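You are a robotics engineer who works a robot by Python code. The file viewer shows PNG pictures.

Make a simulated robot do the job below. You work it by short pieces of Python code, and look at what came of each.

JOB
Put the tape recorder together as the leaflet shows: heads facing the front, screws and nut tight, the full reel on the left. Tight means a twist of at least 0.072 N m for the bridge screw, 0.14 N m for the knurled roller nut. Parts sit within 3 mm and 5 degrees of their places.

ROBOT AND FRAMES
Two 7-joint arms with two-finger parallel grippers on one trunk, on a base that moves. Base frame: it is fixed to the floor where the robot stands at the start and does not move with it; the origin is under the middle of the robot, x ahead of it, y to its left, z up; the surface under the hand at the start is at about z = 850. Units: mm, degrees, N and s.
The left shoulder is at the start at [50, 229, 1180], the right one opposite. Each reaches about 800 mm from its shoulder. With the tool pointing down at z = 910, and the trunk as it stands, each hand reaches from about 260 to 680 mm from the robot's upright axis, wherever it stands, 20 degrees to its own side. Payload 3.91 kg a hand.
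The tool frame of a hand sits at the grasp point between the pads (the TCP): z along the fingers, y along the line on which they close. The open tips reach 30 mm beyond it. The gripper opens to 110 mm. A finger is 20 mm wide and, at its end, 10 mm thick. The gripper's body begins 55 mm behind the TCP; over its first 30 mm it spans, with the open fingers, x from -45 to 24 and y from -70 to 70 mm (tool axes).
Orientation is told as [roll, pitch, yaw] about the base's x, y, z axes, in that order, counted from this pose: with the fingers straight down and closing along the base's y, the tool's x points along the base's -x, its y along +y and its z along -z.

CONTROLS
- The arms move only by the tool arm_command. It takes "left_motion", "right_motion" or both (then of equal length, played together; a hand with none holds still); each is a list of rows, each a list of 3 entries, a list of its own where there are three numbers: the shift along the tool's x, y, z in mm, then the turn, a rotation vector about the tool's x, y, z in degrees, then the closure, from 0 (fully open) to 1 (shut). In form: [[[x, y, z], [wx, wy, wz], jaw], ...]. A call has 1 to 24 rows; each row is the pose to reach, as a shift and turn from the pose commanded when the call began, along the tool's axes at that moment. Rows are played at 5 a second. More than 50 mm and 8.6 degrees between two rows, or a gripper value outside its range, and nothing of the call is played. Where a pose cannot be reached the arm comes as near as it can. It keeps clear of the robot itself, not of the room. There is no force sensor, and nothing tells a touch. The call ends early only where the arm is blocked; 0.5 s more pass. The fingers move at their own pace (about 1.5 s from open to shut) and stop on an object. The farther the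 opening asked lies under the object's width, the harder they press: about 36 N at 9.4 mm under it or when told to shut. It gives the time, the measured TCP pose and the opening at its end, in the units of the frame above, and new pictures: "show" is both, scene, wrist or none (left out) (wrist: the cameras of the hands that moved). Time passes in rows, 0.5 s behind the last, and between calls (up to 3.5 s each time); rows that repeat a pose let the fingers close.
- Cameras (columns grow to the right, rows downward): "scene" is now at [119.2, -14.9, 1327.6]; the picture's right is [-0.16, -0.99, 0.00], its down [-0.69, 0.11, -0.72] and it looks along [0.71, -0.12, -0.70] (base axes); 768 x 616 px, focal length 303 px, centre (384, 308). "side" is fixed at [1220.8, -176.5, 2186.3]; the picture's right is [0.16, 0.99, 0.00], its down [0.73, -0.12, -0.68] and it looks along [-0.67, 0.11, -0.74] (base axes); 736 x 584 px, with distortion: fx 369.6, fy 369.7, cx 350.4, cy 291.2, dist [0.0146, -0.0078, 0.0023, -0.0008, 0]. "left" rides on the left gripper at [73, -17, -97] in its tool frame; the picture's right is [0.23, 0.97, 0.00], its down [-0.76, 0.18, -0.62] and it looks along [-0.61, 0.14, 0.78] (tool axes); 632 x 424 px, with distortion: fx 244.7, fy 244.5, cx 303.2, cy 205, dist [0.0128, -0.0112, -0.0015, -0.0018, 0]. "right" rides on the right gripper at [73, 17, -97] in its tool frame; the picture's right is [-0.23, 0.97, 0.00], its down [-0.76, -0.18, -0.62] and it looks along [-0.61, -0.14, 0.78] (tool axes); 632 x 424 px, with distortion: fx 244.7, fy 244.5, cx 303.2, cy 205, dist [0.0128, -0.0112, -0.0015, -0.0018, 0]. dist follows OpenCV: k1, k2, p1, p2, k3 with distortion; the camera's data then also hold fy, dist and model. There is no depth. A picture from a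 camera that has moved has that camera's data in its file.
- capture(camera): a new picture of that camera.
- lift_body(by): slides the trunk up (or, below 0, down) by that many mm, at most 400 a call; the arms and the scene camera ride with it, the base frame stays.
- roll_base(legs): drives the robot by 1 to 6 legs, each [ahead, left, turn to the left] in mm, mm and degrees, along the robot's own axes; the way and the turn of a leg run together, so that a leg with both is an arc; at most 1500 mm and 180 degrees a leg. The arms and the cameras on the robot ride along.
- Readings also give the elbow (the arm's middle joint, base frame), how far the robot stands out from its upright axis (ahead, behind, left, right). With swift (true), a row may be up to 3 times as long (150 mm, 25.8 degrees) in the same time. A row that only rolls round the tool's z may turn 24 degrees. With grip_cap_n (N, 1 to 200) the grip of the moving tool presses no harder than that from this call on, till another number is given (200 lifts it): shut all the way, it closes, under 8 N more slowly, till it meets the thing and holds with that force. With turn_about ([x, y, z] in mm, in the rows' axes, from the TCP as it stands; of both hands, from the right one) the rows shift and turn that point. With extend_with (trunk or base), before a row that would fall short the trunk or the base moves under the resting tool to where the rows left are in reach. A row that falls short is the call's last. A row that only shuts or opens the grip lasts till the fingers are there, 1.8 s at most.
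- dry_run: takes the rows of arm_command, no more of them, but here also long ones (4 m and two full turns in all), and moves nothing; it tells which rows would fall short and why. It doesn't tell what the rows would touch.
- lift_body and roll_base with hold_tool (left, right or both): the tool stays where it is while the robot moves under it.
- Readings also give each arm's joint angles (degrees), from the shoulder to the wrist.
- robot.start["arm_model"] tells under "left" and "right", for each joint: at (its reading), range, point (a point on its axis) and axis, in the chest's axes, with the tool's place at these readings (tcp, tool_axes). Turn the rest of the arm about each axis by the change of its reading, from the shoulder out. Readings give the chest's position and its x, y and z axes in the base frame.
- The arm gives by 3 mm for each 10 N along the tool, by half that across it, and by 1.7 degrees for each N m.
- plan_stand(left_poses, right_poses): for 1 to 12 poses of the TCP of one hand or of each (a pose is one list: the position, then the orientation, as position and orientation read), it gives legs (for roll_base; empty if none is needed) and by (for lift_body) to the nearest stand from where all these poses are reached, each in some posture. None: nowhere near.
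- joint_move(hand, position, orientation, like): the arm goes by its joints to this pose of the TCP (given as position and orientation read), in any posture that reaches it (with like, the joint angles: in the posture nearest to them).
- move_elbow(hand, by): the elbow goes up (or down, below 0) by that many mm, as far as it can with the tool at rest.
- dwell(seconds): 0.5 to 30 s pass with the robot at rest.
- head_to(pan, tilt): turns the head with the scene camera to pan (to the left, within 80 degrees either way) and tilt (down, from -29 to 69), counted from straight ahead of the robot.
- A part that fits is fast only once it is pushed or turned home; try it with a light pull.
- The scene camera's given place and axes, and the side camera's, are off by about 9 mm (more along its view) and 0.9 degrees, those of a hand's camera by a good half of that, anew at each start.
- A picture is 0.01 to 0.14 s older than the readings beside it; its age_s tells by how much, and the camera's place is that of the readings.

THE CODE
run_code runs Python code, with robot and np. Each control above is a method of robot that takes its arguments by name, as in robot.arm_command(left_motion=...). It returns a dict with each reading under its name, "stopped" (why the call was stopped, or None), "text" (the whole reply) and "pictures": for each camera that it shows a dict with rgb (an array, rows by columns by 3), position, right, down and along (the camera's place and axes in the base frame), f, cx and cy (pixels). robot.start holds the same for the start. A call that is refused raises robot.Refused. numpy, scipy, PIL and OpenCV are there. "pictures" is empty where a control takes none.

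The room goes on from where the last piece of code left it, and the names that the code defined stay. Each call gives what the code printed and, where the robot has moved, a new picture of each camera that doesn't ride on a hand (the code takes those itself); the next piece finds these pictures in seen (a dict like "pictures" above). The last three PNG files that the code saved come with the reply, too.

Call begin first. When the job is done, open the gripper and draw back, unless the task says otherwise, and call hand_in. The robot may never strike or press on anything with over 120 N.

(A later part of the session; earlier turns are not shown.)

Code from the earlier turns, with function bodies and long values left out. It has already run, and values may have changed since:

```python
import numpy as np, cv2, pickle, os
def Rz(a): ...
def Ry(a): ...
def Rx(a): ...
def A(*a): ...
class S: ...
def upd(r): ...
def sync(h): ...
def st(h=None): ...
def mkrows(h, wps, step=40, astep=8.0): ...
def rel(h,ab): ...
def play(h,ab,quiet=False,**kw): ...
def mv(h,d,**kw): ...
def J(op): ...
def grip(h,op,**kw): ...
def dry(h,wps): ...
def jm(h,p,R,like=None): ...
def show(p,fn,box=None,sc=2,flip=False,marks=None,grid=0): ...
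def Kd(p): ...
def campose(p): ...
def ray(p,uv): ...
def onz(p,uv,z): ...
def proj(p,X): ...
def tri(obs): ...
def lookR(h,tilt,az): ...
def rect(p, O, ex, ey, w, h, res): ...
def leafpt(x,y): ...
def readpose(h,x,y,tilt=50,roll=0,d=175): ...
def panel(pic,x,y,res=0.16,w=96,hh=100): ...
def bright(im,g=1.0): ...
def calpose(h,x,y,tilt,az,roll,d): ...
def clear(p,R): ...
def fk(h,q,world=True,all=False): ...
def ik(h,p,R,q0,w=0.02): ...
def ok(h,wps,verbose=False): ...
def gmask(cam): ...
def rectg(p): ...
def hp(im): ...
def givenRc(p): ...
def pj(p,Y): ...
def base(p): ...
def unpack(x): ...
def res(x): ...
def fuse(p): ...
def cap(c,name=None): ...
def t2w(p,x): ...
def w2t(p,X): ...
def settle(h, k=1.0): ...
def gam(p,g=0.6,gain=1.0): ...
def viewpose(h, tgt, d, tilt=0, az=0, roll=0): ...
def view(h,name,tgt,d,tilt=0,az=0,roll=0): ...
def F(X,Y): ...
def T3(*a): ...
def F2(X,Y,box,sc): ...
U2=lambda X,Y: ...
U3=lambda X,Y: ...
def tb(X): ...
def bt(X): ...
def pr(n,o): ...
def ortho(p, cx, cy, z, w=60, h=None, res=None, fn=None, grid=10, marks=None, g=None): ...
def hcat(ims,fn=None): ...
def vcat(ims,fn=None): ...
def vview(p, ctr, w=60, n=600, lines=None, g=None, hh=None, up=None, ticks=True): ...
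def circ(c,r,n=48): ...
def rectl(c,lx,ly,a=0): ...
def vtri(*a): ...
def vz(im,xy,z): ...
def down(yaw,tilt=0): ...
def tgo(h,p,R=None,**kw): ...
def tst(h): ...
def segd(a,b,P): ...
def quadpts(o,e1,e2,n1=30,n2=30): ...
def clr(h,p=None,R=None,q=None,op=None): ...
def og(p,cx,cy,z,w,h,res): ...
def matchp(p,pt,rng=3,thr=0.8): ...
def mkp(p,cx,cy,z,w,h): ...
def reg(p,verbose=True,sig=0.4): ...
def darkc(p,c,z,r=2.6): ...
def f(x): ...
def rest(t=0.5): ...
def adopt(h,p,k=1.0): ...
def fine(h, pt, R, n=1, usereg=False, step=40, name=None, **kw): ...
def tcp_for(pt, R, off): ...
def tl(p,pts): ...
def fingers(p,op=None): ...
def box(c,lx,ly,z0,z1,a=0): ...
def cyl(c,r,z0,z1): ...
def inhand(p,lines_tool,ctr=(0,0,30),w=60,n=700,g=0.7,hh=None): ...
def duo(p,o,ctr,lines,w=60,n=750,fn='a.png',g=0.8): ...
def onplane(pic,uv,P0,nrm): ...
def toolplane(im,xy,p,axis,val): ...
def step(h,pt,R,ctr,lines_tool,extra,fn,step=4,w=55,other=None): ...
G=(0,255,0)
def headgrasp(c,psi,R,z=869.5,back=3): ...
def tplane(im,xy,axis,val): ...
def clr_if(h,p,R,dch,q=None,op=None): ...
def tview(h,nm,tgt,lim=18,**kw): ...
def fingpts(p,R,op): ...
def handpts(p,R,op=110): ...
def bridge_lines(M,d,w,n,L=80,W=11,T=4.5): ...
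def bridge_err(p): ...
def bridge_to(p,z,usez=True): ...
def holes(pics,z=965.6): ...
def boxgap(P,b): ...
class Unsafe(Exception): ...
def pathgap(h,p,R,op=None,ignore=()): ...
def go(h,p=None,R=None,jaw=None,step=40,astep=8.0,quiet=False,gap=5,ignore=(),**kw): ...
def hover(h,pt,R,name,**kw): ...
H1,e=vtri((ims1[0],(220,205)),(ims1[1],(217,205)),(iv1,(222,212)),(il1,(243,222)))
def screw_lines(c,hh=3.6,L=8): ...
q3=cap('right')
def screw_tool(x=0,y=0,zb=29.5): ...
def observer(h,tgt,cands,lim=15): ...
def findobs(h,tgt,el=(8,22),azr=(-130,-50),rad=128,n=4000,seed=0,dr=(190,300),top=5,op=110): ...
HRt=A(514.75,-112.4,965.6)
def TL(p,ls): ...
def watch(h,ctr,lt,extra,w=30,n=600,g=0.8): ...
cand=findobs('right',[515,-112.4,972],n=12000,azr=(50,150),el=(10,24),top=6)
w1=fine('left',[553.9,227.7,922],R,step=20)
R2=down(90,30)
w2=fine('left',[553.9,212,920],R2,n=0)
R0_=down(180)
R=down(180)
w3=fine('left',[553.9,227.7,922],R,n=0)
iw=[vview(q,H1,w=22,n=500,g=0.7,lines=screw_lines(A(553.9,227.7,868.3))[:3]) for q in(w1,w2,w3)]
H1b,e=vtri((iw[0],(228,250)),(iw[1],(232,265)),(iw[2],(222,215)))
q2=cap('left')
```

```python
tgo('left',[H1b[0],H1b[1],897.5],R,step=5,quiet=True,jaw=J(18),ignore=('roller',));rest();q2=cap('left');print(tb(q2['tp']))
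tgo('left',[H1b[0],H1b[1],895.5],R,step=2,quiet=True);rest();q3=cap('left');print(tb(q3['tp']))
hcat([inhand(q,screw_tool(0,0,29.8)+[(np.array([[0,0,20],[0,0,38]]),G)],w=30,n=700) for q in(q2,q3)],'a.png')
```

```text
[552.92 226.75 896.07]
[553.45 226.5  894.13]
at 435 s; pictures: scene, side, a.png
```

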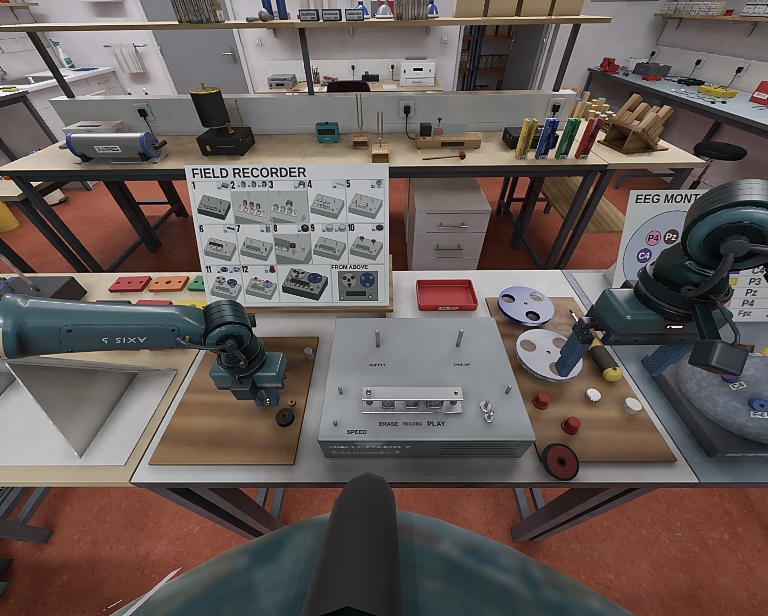

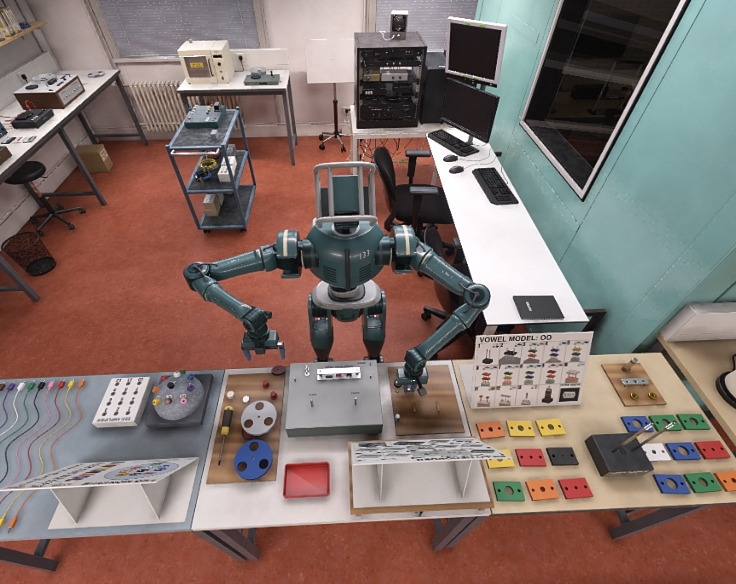

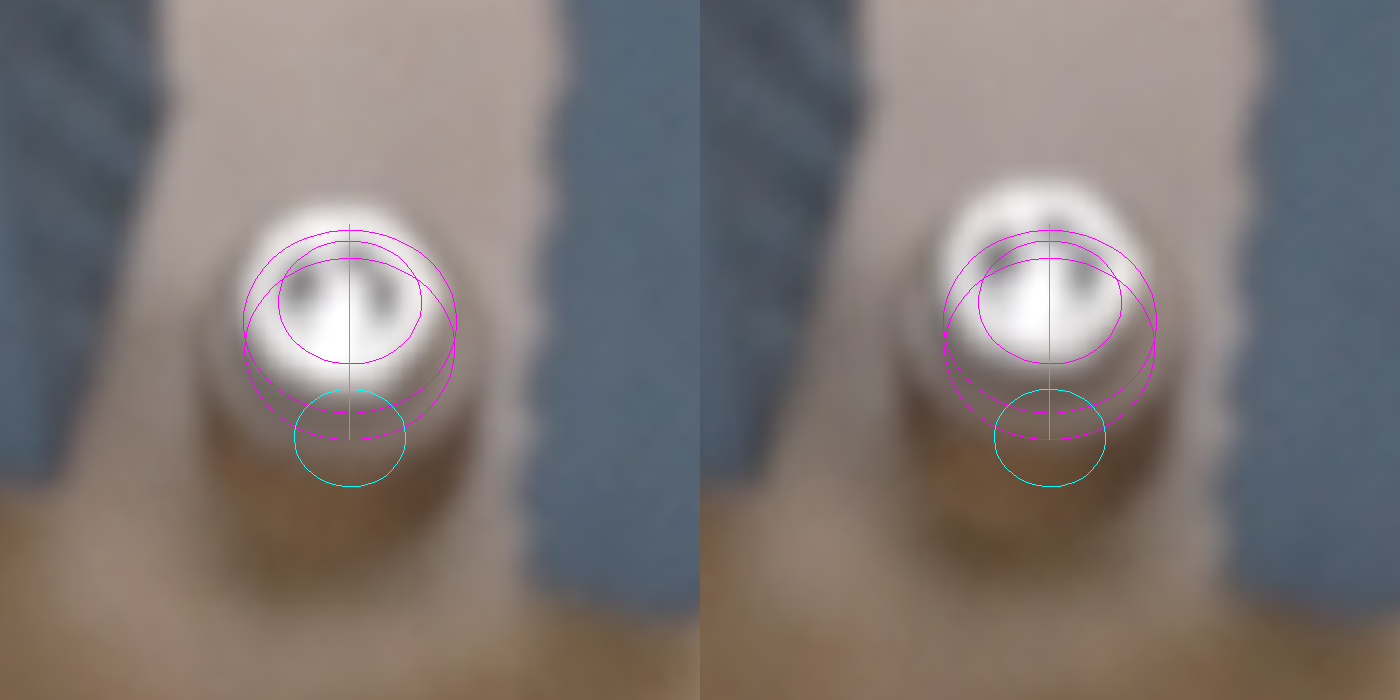

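```python
xy=A(H1b[0]-0.6,H1b[1]-0.3)
tgo('left',[*xy,904],R,step=3,quiet=True,gap=None);grip('left',11,quiet=True);print(S.op)
zs=[]
for z in(899,897.5,896.5,895.5):
    tgo('left',[*xy,z],R,step=2,quiet=True,gap=None);rest();q=cap('left');zs.append(q);print(z,tb(q['tp']))
hcat([inhand(q,screw_tool(0,0,29.8),w=22,n=400) for q in zs],'a.png')
```

```text
{'left': 10.6, 'right': 110.0}
899 [553.23 227.07 897.63]
897.5 [552.68 226.23 895.41]
896.5 [552.6  226.22 895.43]
895.5 [552.74 226.34 895.42]
at 441 s; pictures: scene, side, a.png
```

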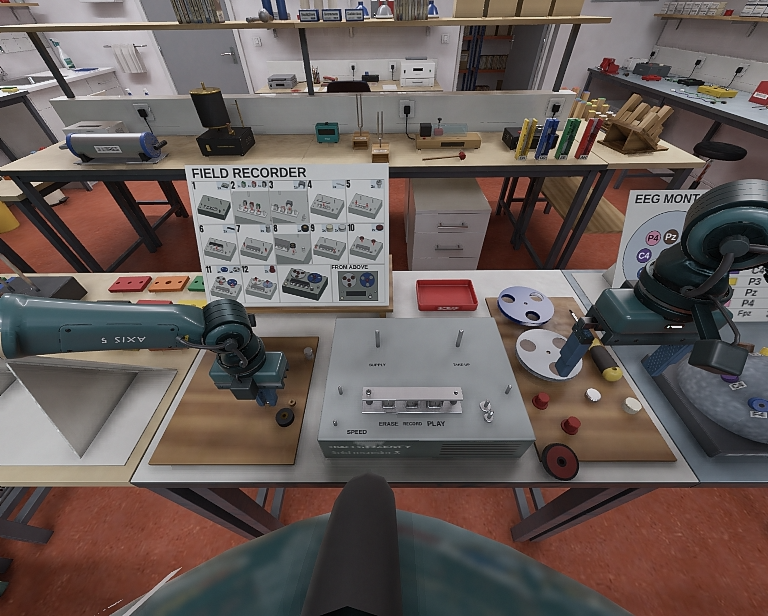

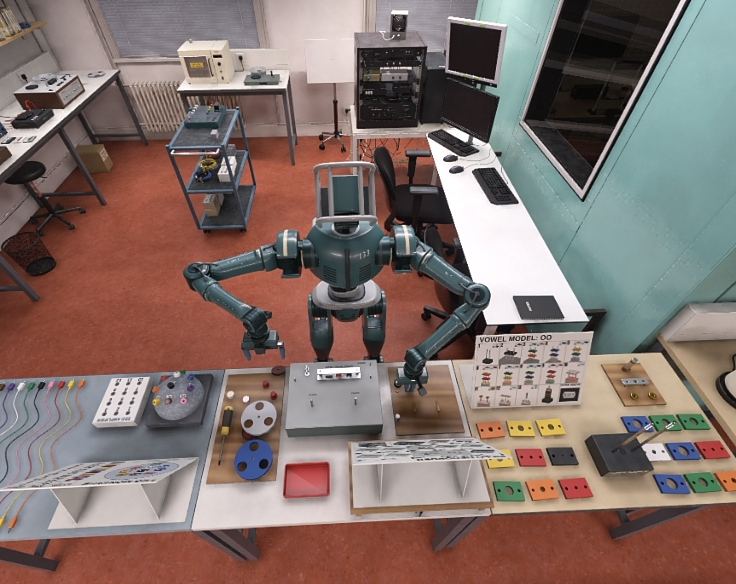

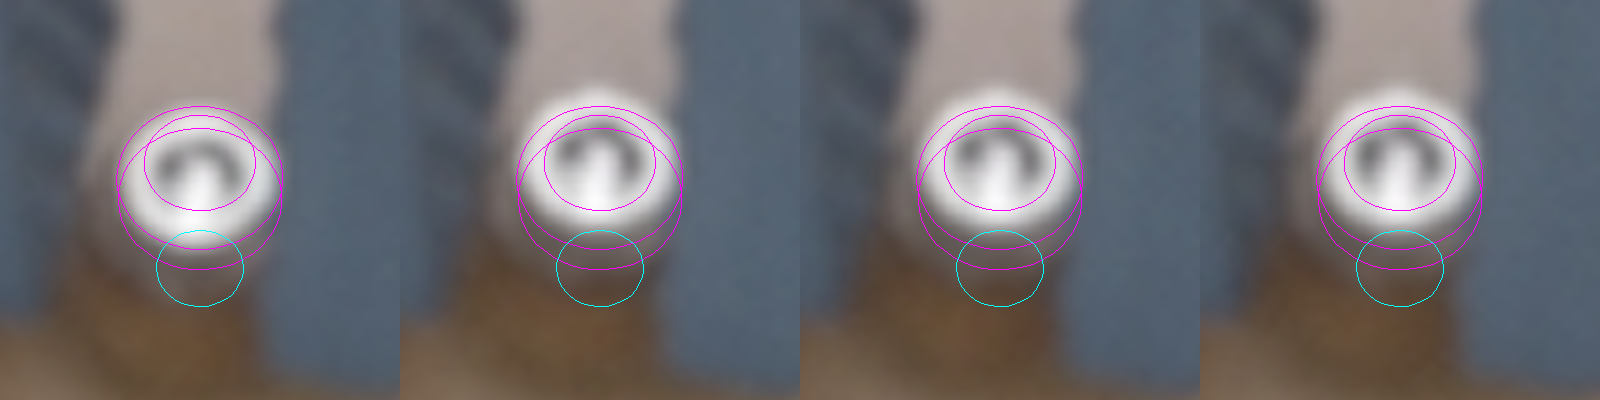

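```python
tgo('left',[*xy,897.2],R,quiet=True,gap=None)
grip('left',0,grip_cap_n=15,quiet=True);rest();q3=cap('left');tst('left')
tgo('left',[*xy,922],R,step=3,quiet=True,gap=None);rest();q4=cap('left');tst('left')
hcat([inhand(q,screw_tool(0,0,29.8),w=30,n=600) for q in(q3,q4)],'b.png')
if S.op['left']>7 and S.op['left']<10:
    tgo('left',[*xy,1030],R,step=25,quiet=True)
    p_,R_,q_=cand[5]
    if ok('right',[(p_+A(0,0,60),R_),(p_,R_)]):
        go('right',p_+A(0,0,60),R_,quiet=True);go('right',p_,R_,quiet=True);tst('right')
    R=down(217)
    tgo('left',[HRt[0],HRt[1],1030],R,quiet=True)
    p=fine('left',[HRt[0],HRt[1],1008],R,usereg=True,step=8);tst('left')
    stl=screw_tool(0,0,29.8)
    p,o,im=watch('left',HRt+A(0,0,6),stl,[(circ(HRt,3),G)],n=750);im.save('a.png')
```

```text
left table p [553.33 226.33 895.3 ] aim [552.19 226.07 897.2 ] yaw 180.0 rp [-0.3  0.2] op 8.0 q [  84   46 -117  104 -103   61   62] elb [ 409.  444. 1235.]
left table p [552.79 225.86 920.9 ] aim [552.19 226.07 922.  ] yaw 180.0 rp [-0.3  0.2] op 8.0 q [  86   48 -116  106 -102   64   61] elb [ 407.  451. 1248.]
right table p [ 556.38 -315.4   994.6 ] aim [ 558.29 -314.66  993.64] yaw -142.4 rp [-38.  -18.5] op 110.0 q [  81   53 -101   73  -58   98  -14] elb [ 393. -460. 1238.]
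 fine err [ 0.32  1.07 -1.73] [-0.03  0.06 -0.29] reg
 fine err [-0.39 -0.39 -0.55] [-0.    0.02  0.23] reg
left table p [ 514.88 -112.29 1007.9 ] aim [ 514.75 -112.4  1008.  ] yaw -142.6 rp [-0.   0.1] op 8.0 q [  91   -7 -105   84  -88   75  127] elb [ 495.  177. 1272.]
 at [ 514.3  -112.79 1007.42] yaw -142.77 rp [-0.01 -0.02] op 8.0
at 457 s; pictures: scene, side, b.png, a.png
```

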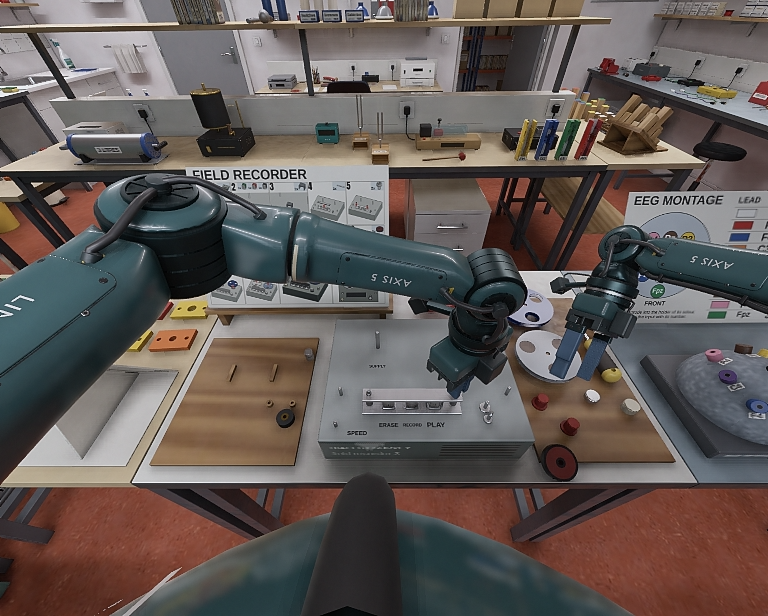

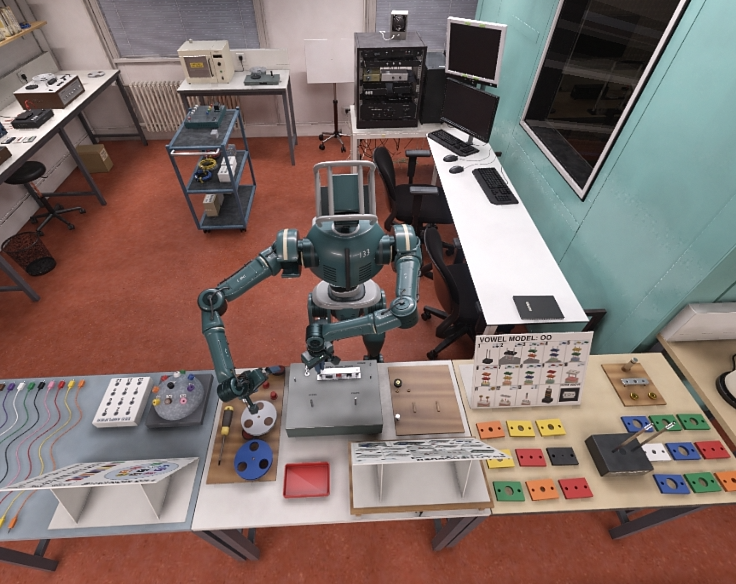

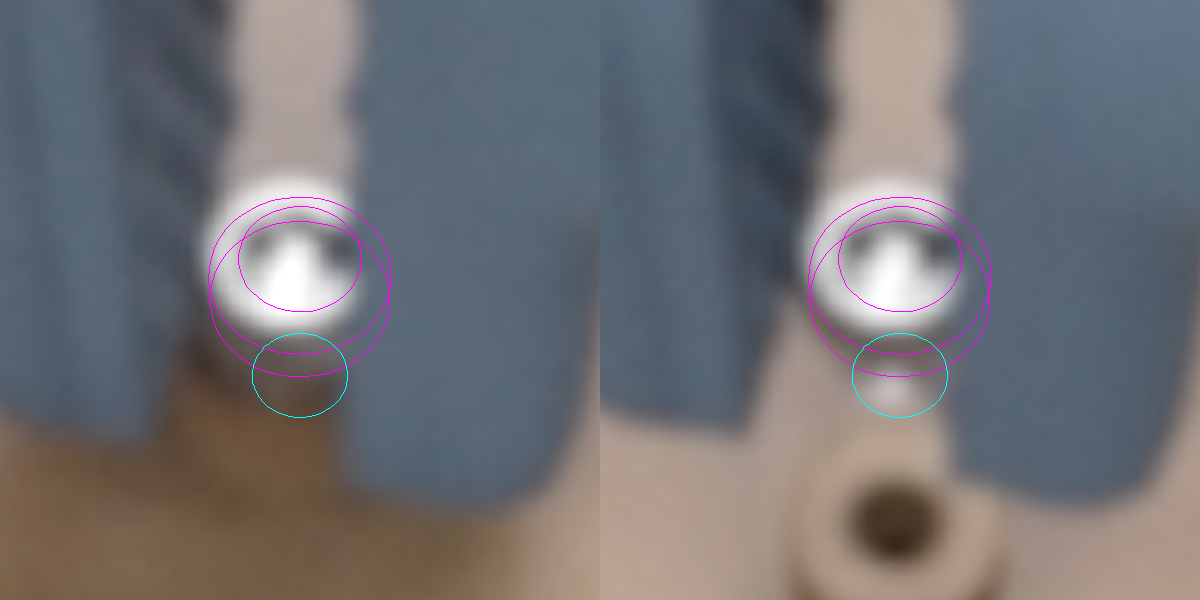

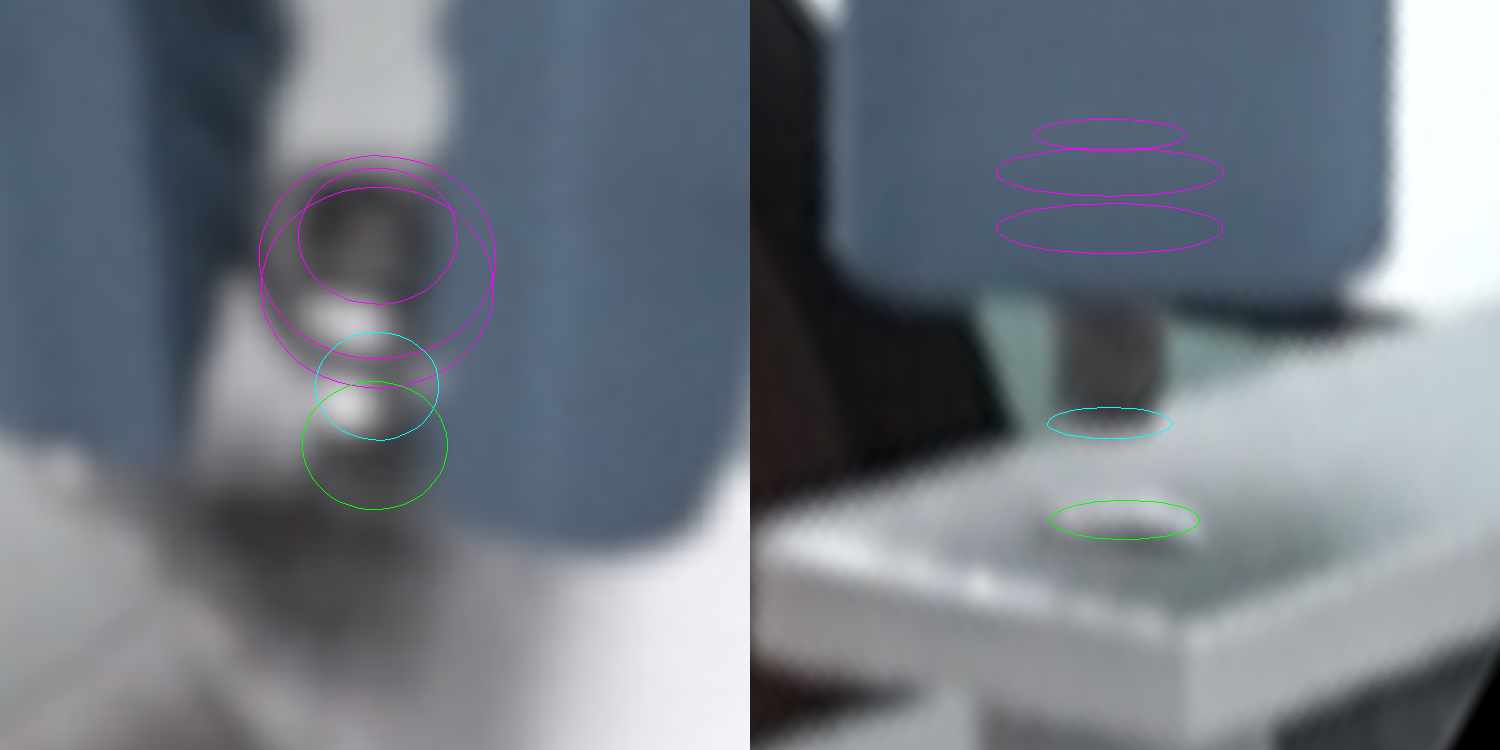

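```python
adopt('left',p)
xy=A(514.55,-112.1)
tgo('left',[*xy,1004.6],R,step=2,quiet=True,gap=None)
p,o,im0=watch('left',HRt+A(0,0,4),stl,[(circ(HRt,3),G)],n=600)
e=xy-tb(p['tp'])[:2]
if np.linalg.norm(e)>0.3: xy=xy+0.7*e
for z in(1002,1000,998.5,997.5):
    tgo('left',[*xy,z],R,step=1.5,quiet=True,gap=None)
    p,o,im=watch('left',HRt+A(0,0,4),stl,[(circ(HRt,3),G)],n=600)
    if tb(p['tp'])[2]-z>0.8: break
vcat([im0,im],'a.png');print(z,xy)
```

```text
at [ 514.3  -112.45 1004.68] yaw -142.79 rp [-0.    0.05] op 8.0 
 at [ 514.33 -112.06 1001.96] yaw -142.78 rp [-0.02  0.04] op 8.0 
 at [ 514.24 -111.94  999.87] yaw -142.78 rp [0.03 0.04] op 8.0 
 at [ 514.42 -112.24  998.11] yaw -142.78 rp [ 0.04 -0.  ] op 8.0 
 at [ 514.41 -112.23  998.11] yaw -142.76 rp [0.04 0.01] op 8.0 
997.5 [ 514.73 -111.86]
at 462 s; pictures: scene, side, a.png
```

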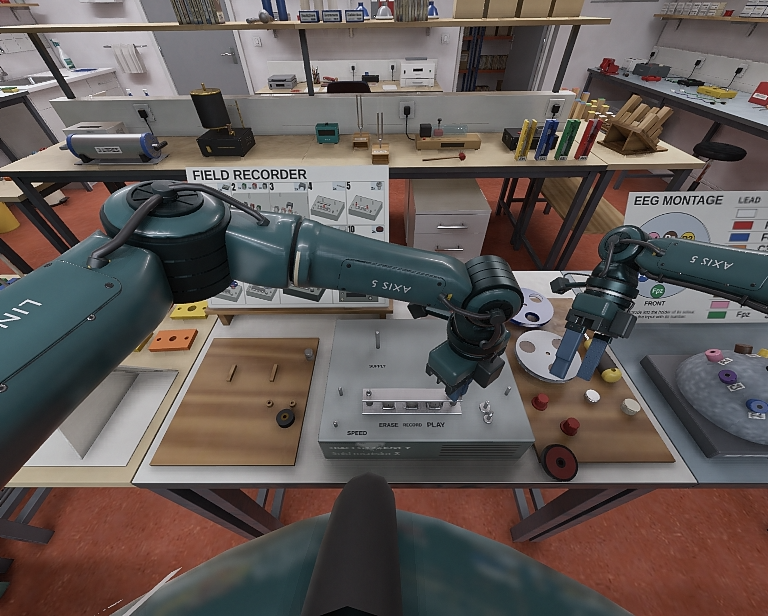

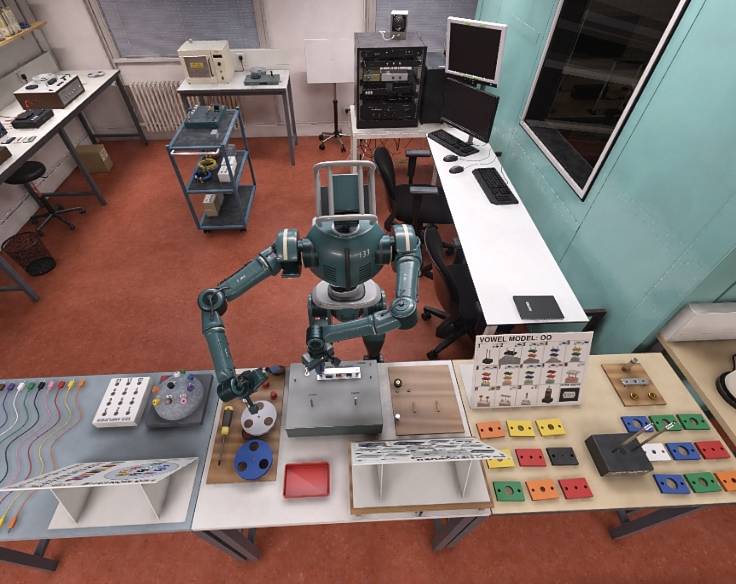

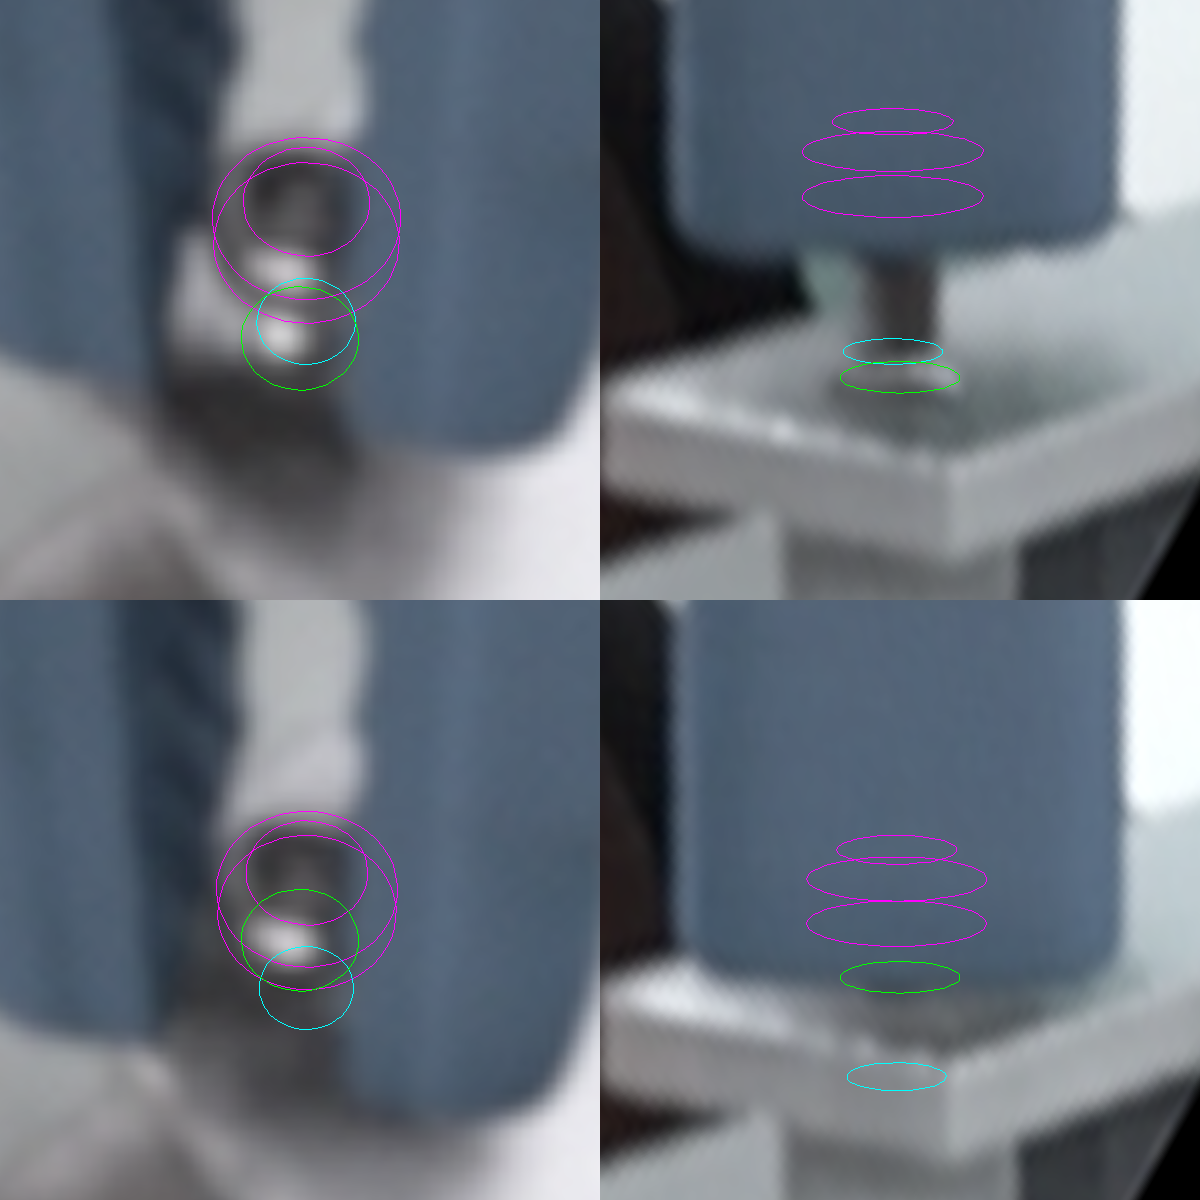

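```python
off=A(0,0.35,0);ax=A(514.85,-112.3)
for i,yaw in enumerate((122,27,-68)):
    R=down(yaw)
    tgo('left',tcp_for([*ax,996.9-0.25*(i+1)],R,off),R,quiet=True,gap=None)
    p,o,im=watch('left',HRt+A(0,0,4),stl,[],n=300);print(S.q['left'][6])
z=tb(p['tp'])[2]
tgo('left',tcp_for([*ax,z+1.8],R,off),R,quiet=True,gap=None);p,o,im=watch('left',HRt+A(0,0,4),stl,[],n=300)
tgo('left',tcp_for([*ax,z],R,off),R,quiet=True,gap=None)
if tb(p['tp'])[2]-z<0.4:
    grip('left',16,quiet=True)
    tgo('left',[*ax,1016],R,quiet=True,step=6,gap=None)
    tgo('left',[*ax,1016],down(0),quiet=True);tst('left')
    p,o,im=watch('left',HRt+A(0,0,3),[],screw_lines(A(514.8,-112.4,969.7))[:3],w=30,n=750);im.save('a.png')
```

```text
at [ 514.93 -113.17  998.81] yaw 122.01 rp [ 0.16 -0.03] op 8.0 
31.5
 at [ 515.25 -112.9   997.55] yaw 26.79 rp [ 0.4  -0.07] op 8.0 
-63.7
 at [ 514.41 -112.69  997.89] yaw -68.15 rp [0.2  0.03] op 8.0 
-158.3
 at [ 514.43 -112.69  997.99] yaw -68.05 rp [0.14 0.07] op 8.0 
left table p [ 514.58 -113.13 1015.5 ] aim [ 514.85 -112.3  1016.  ] yaw 0.2 rp [0.3 0.1] op 16.0 q [  90   -7 -102   84  -88   78  -90] elb [ 494.  178. 1272.]
 at [ 516.25 -113.27 1016.03] yaw -0.05 rp [0.29 0.04] op 16.0
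at 477 s; pictures: scene, side, a.png
```

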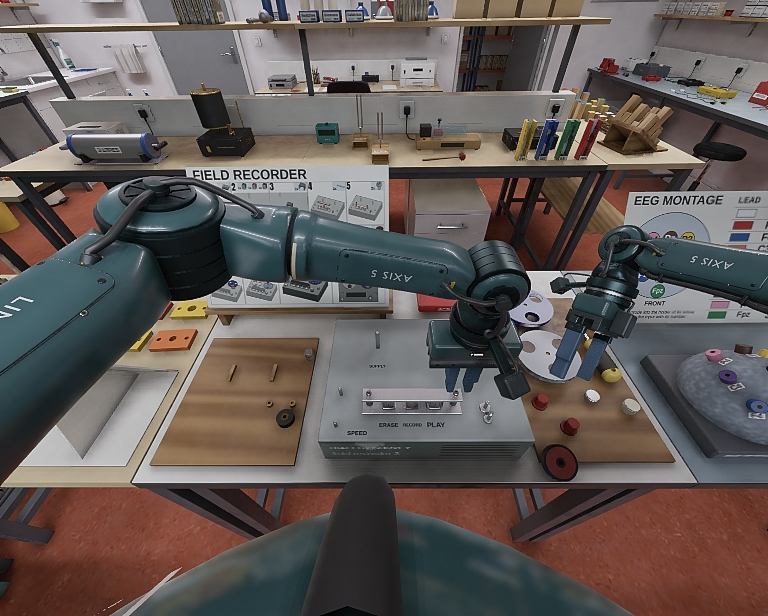

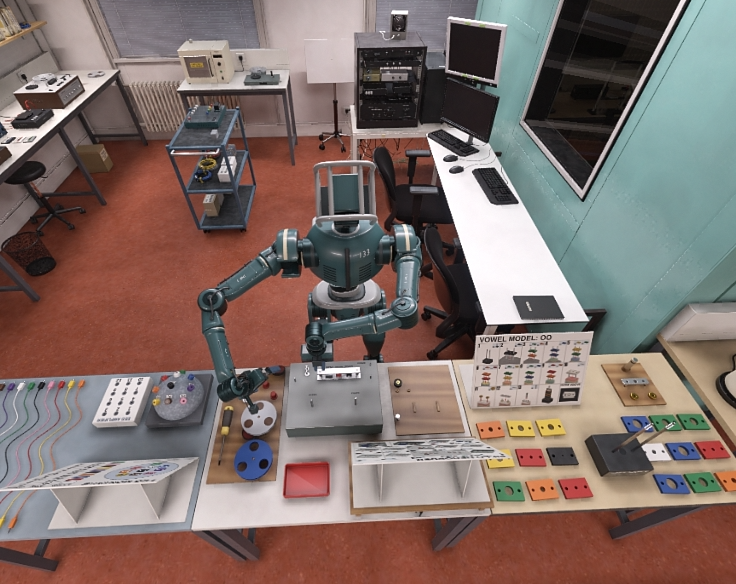

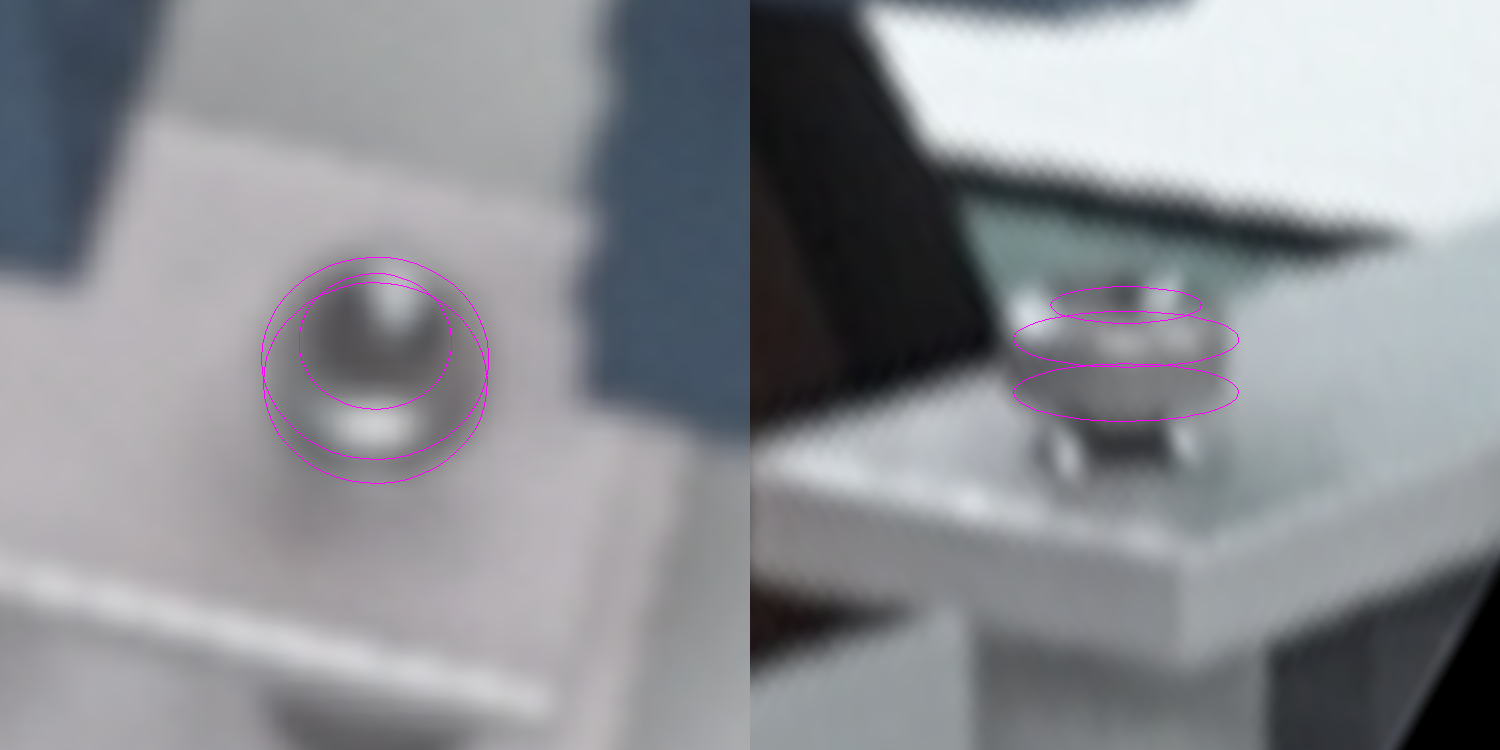

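```python
tgo('left',[*ax,1060],down(0),quiet=True);tgo('left',[500,200,1120],down(0),quiet=True,jaw=0)
tgo('right',[560,-320,1060],down(-80),quiet=True);tgo('right',[600,-420,1060],down(-20),quiet=True);tst('right')
a1=tview('right','sd_a',[610,-465,875],d=230,tilt=10,az=0,roll=-20)
a2=tview('right','sd_b',[740,-455,865],d=200,tilt=25,az=0,roll=-20)
a3=tview('right','sd_c',[670,-460,870],d=260,tilt=45,az=-80,roll=-13)
hcat([ortho(q,670,-460,872,w=100,h=300,res=0.3,grid=10) for q in(a1,a2,a3,v2_) if q] if False else [ortho(q,670,-460,872,w=110,h=320,res=0.28,grid=20) for q in(a1,a2,a3,S.pics['rb2']) if q],'a.png')
```

```text
right table p [ 600.25 -419.25 1063.9 ] aim [ 600. -420. 1060.] yaw -20.0 rp [-0.  -0.1] op 110.0 q [  90   71  -94   92  -90   86 -138] elb [ 319. -512. 1273.]
sd_a [ 628.25 -466.96  996.39] 964 {}
sd_a [ 564.7 -542.8  998.3] [  84.   61.  -98.   69.  -87.   83. -165.] elbow [298.2, -528.8, 1256.4] err [ 0.54  1.28 -1.91]
  now {}
sd_b [ 738.36 -459.97  959.73] 928 {'eeg': (129, 82)}
right hand would fall short: row 1 (row 1: joint 7 at its end (1 is at the shoulder); short by 13.0 mm and 2.0 degrees; another posture of the arm reaches the last pose; with extend_with the robot looks for a place from which the rows are in reach)
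  now {}
sd_c [ 657.32 -385.56 1001.31] 970 {}
sd_c [ 603.2 -463.6 1002.4] [  84.   52. -101.   88. -118.   88.  -58.] elbow [341.9, -503.5, 1253.1] err [ 1.02 -0.78 -1.09]
  now {}
at 488 s; pictures: scene, side, a.png
```

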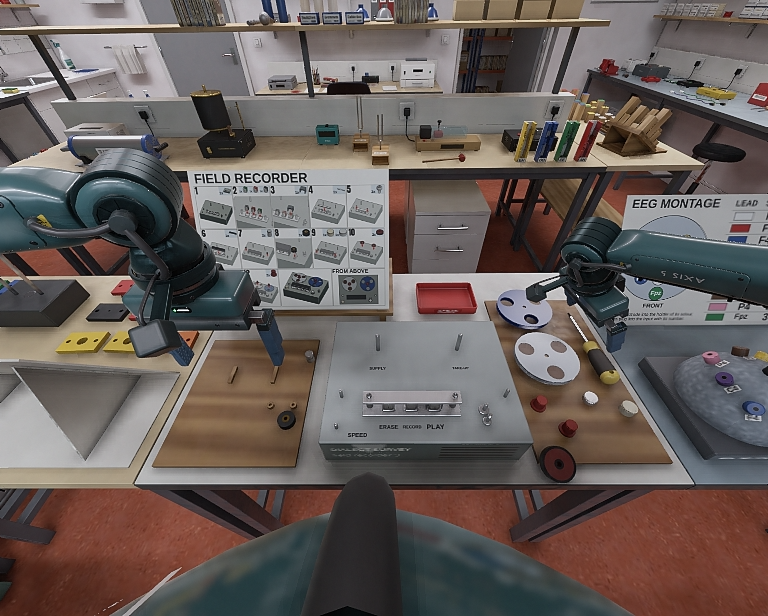

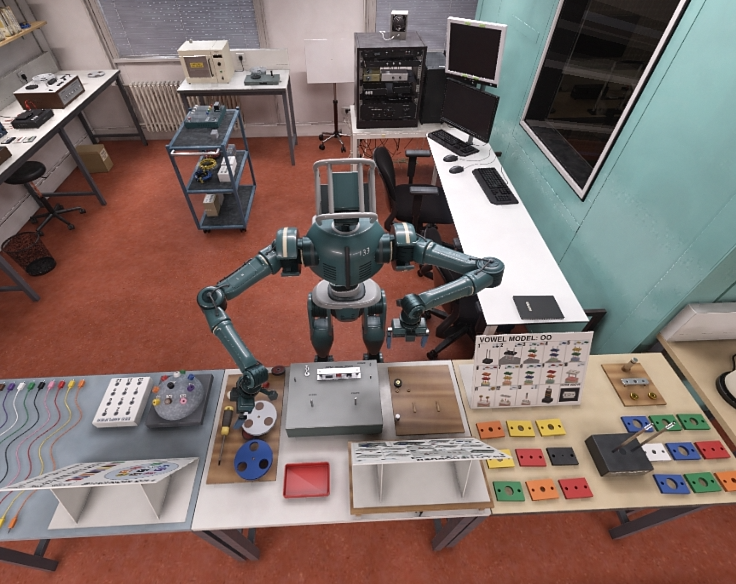

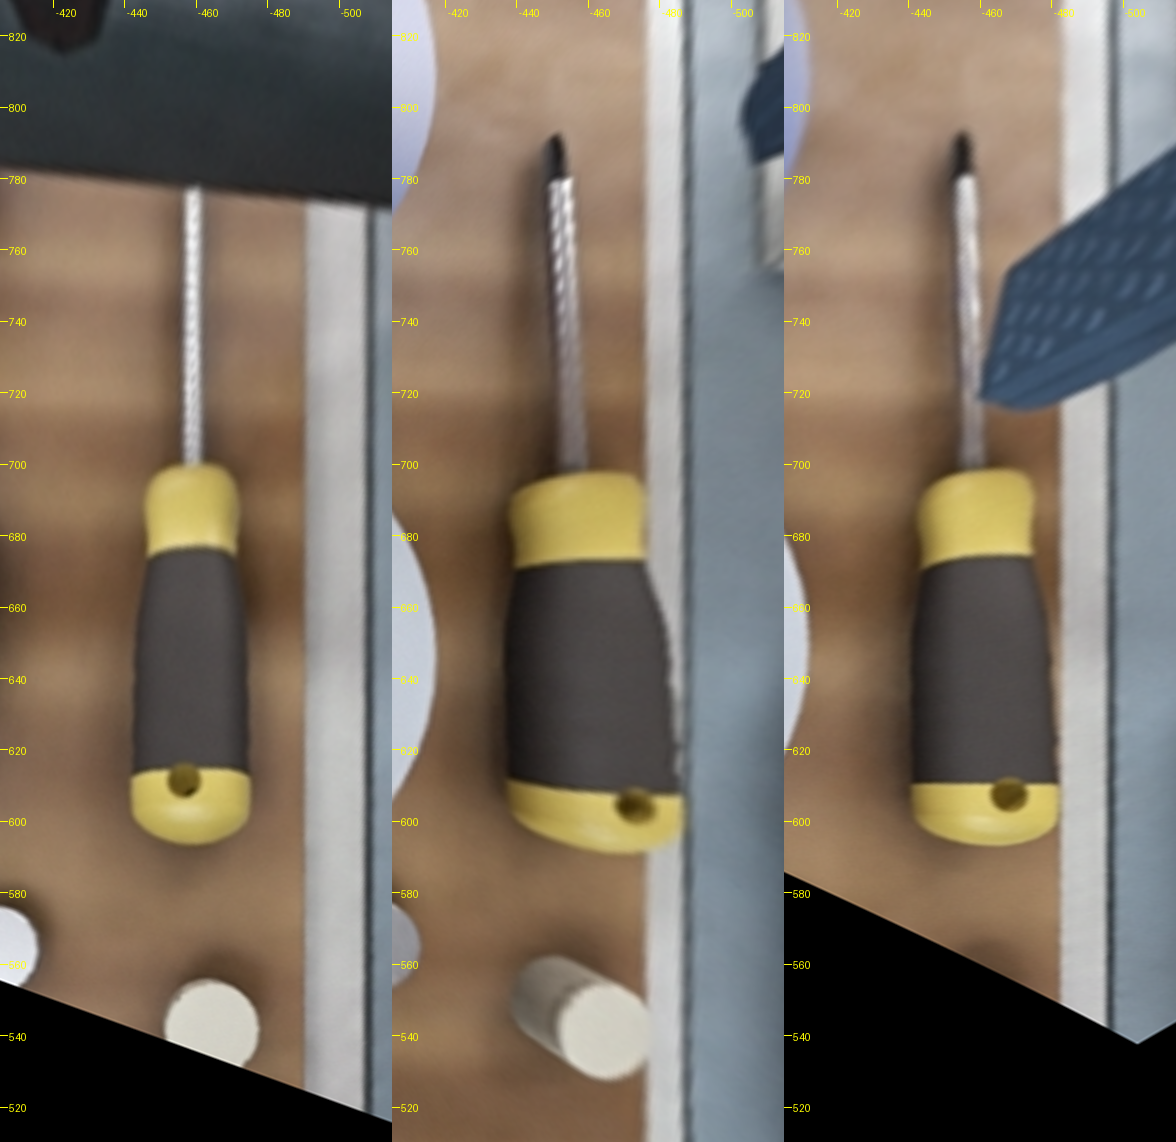

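```python
import inspect
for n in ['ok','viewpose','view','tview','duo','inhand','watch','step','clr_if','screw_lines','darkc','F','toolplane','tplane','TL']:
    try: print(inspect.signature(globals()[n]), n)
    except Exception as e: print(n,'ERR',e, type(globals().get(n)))
tst('left');tst('right')
p=cap('right','sd_now');show(p,'a.png',sc=2)
ortho(S.pics['sd_a'],690,-459,874,w=120,h=260,fn=None).save('b.png')
ims=[ortho(S.pics[k],690,-459,874,w=100,h=260) for k in ['sd_a','sd_c','rb2']]
hcat(ims,'b.png')
for k in ['sd_a','sd_c','rb2']: print(k,tb(campose(S.pics[k])[0]))
s=cap('side');show(s,'c.png',sc=1.5)
```

```text
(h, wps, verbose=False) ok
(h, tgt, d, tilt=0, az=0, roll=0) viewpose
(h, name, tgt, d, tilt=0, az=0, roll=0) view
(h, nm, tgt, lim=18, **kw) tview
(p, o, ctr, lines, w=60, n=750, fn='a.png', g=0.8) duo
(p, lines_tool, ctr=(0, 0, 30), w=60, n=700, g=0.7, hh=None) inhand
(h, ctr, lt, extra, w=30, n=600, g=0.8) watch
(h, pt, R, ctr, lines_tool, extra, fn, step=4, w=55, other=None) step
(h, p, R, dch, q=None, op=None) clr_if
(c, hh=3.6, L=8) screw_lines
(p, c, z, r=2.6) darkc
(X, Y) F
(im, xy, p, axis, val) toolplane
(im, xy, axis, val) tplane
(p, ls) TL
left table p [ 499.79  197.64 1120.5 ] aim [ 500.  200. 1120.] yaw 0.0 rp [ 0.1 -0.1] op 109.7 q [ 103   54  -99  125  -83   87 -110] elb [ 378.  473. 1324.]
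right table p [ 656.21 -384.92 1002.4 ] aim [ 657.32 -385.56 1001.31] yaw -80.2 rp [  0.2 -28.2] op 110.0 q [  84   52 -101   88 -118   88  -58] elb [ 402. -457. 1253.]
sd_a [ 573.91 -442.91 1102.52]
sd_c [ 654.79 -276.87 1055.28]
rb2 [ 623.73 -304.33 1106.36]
at 488 s; pictures: a.png, b.png, c.png
```

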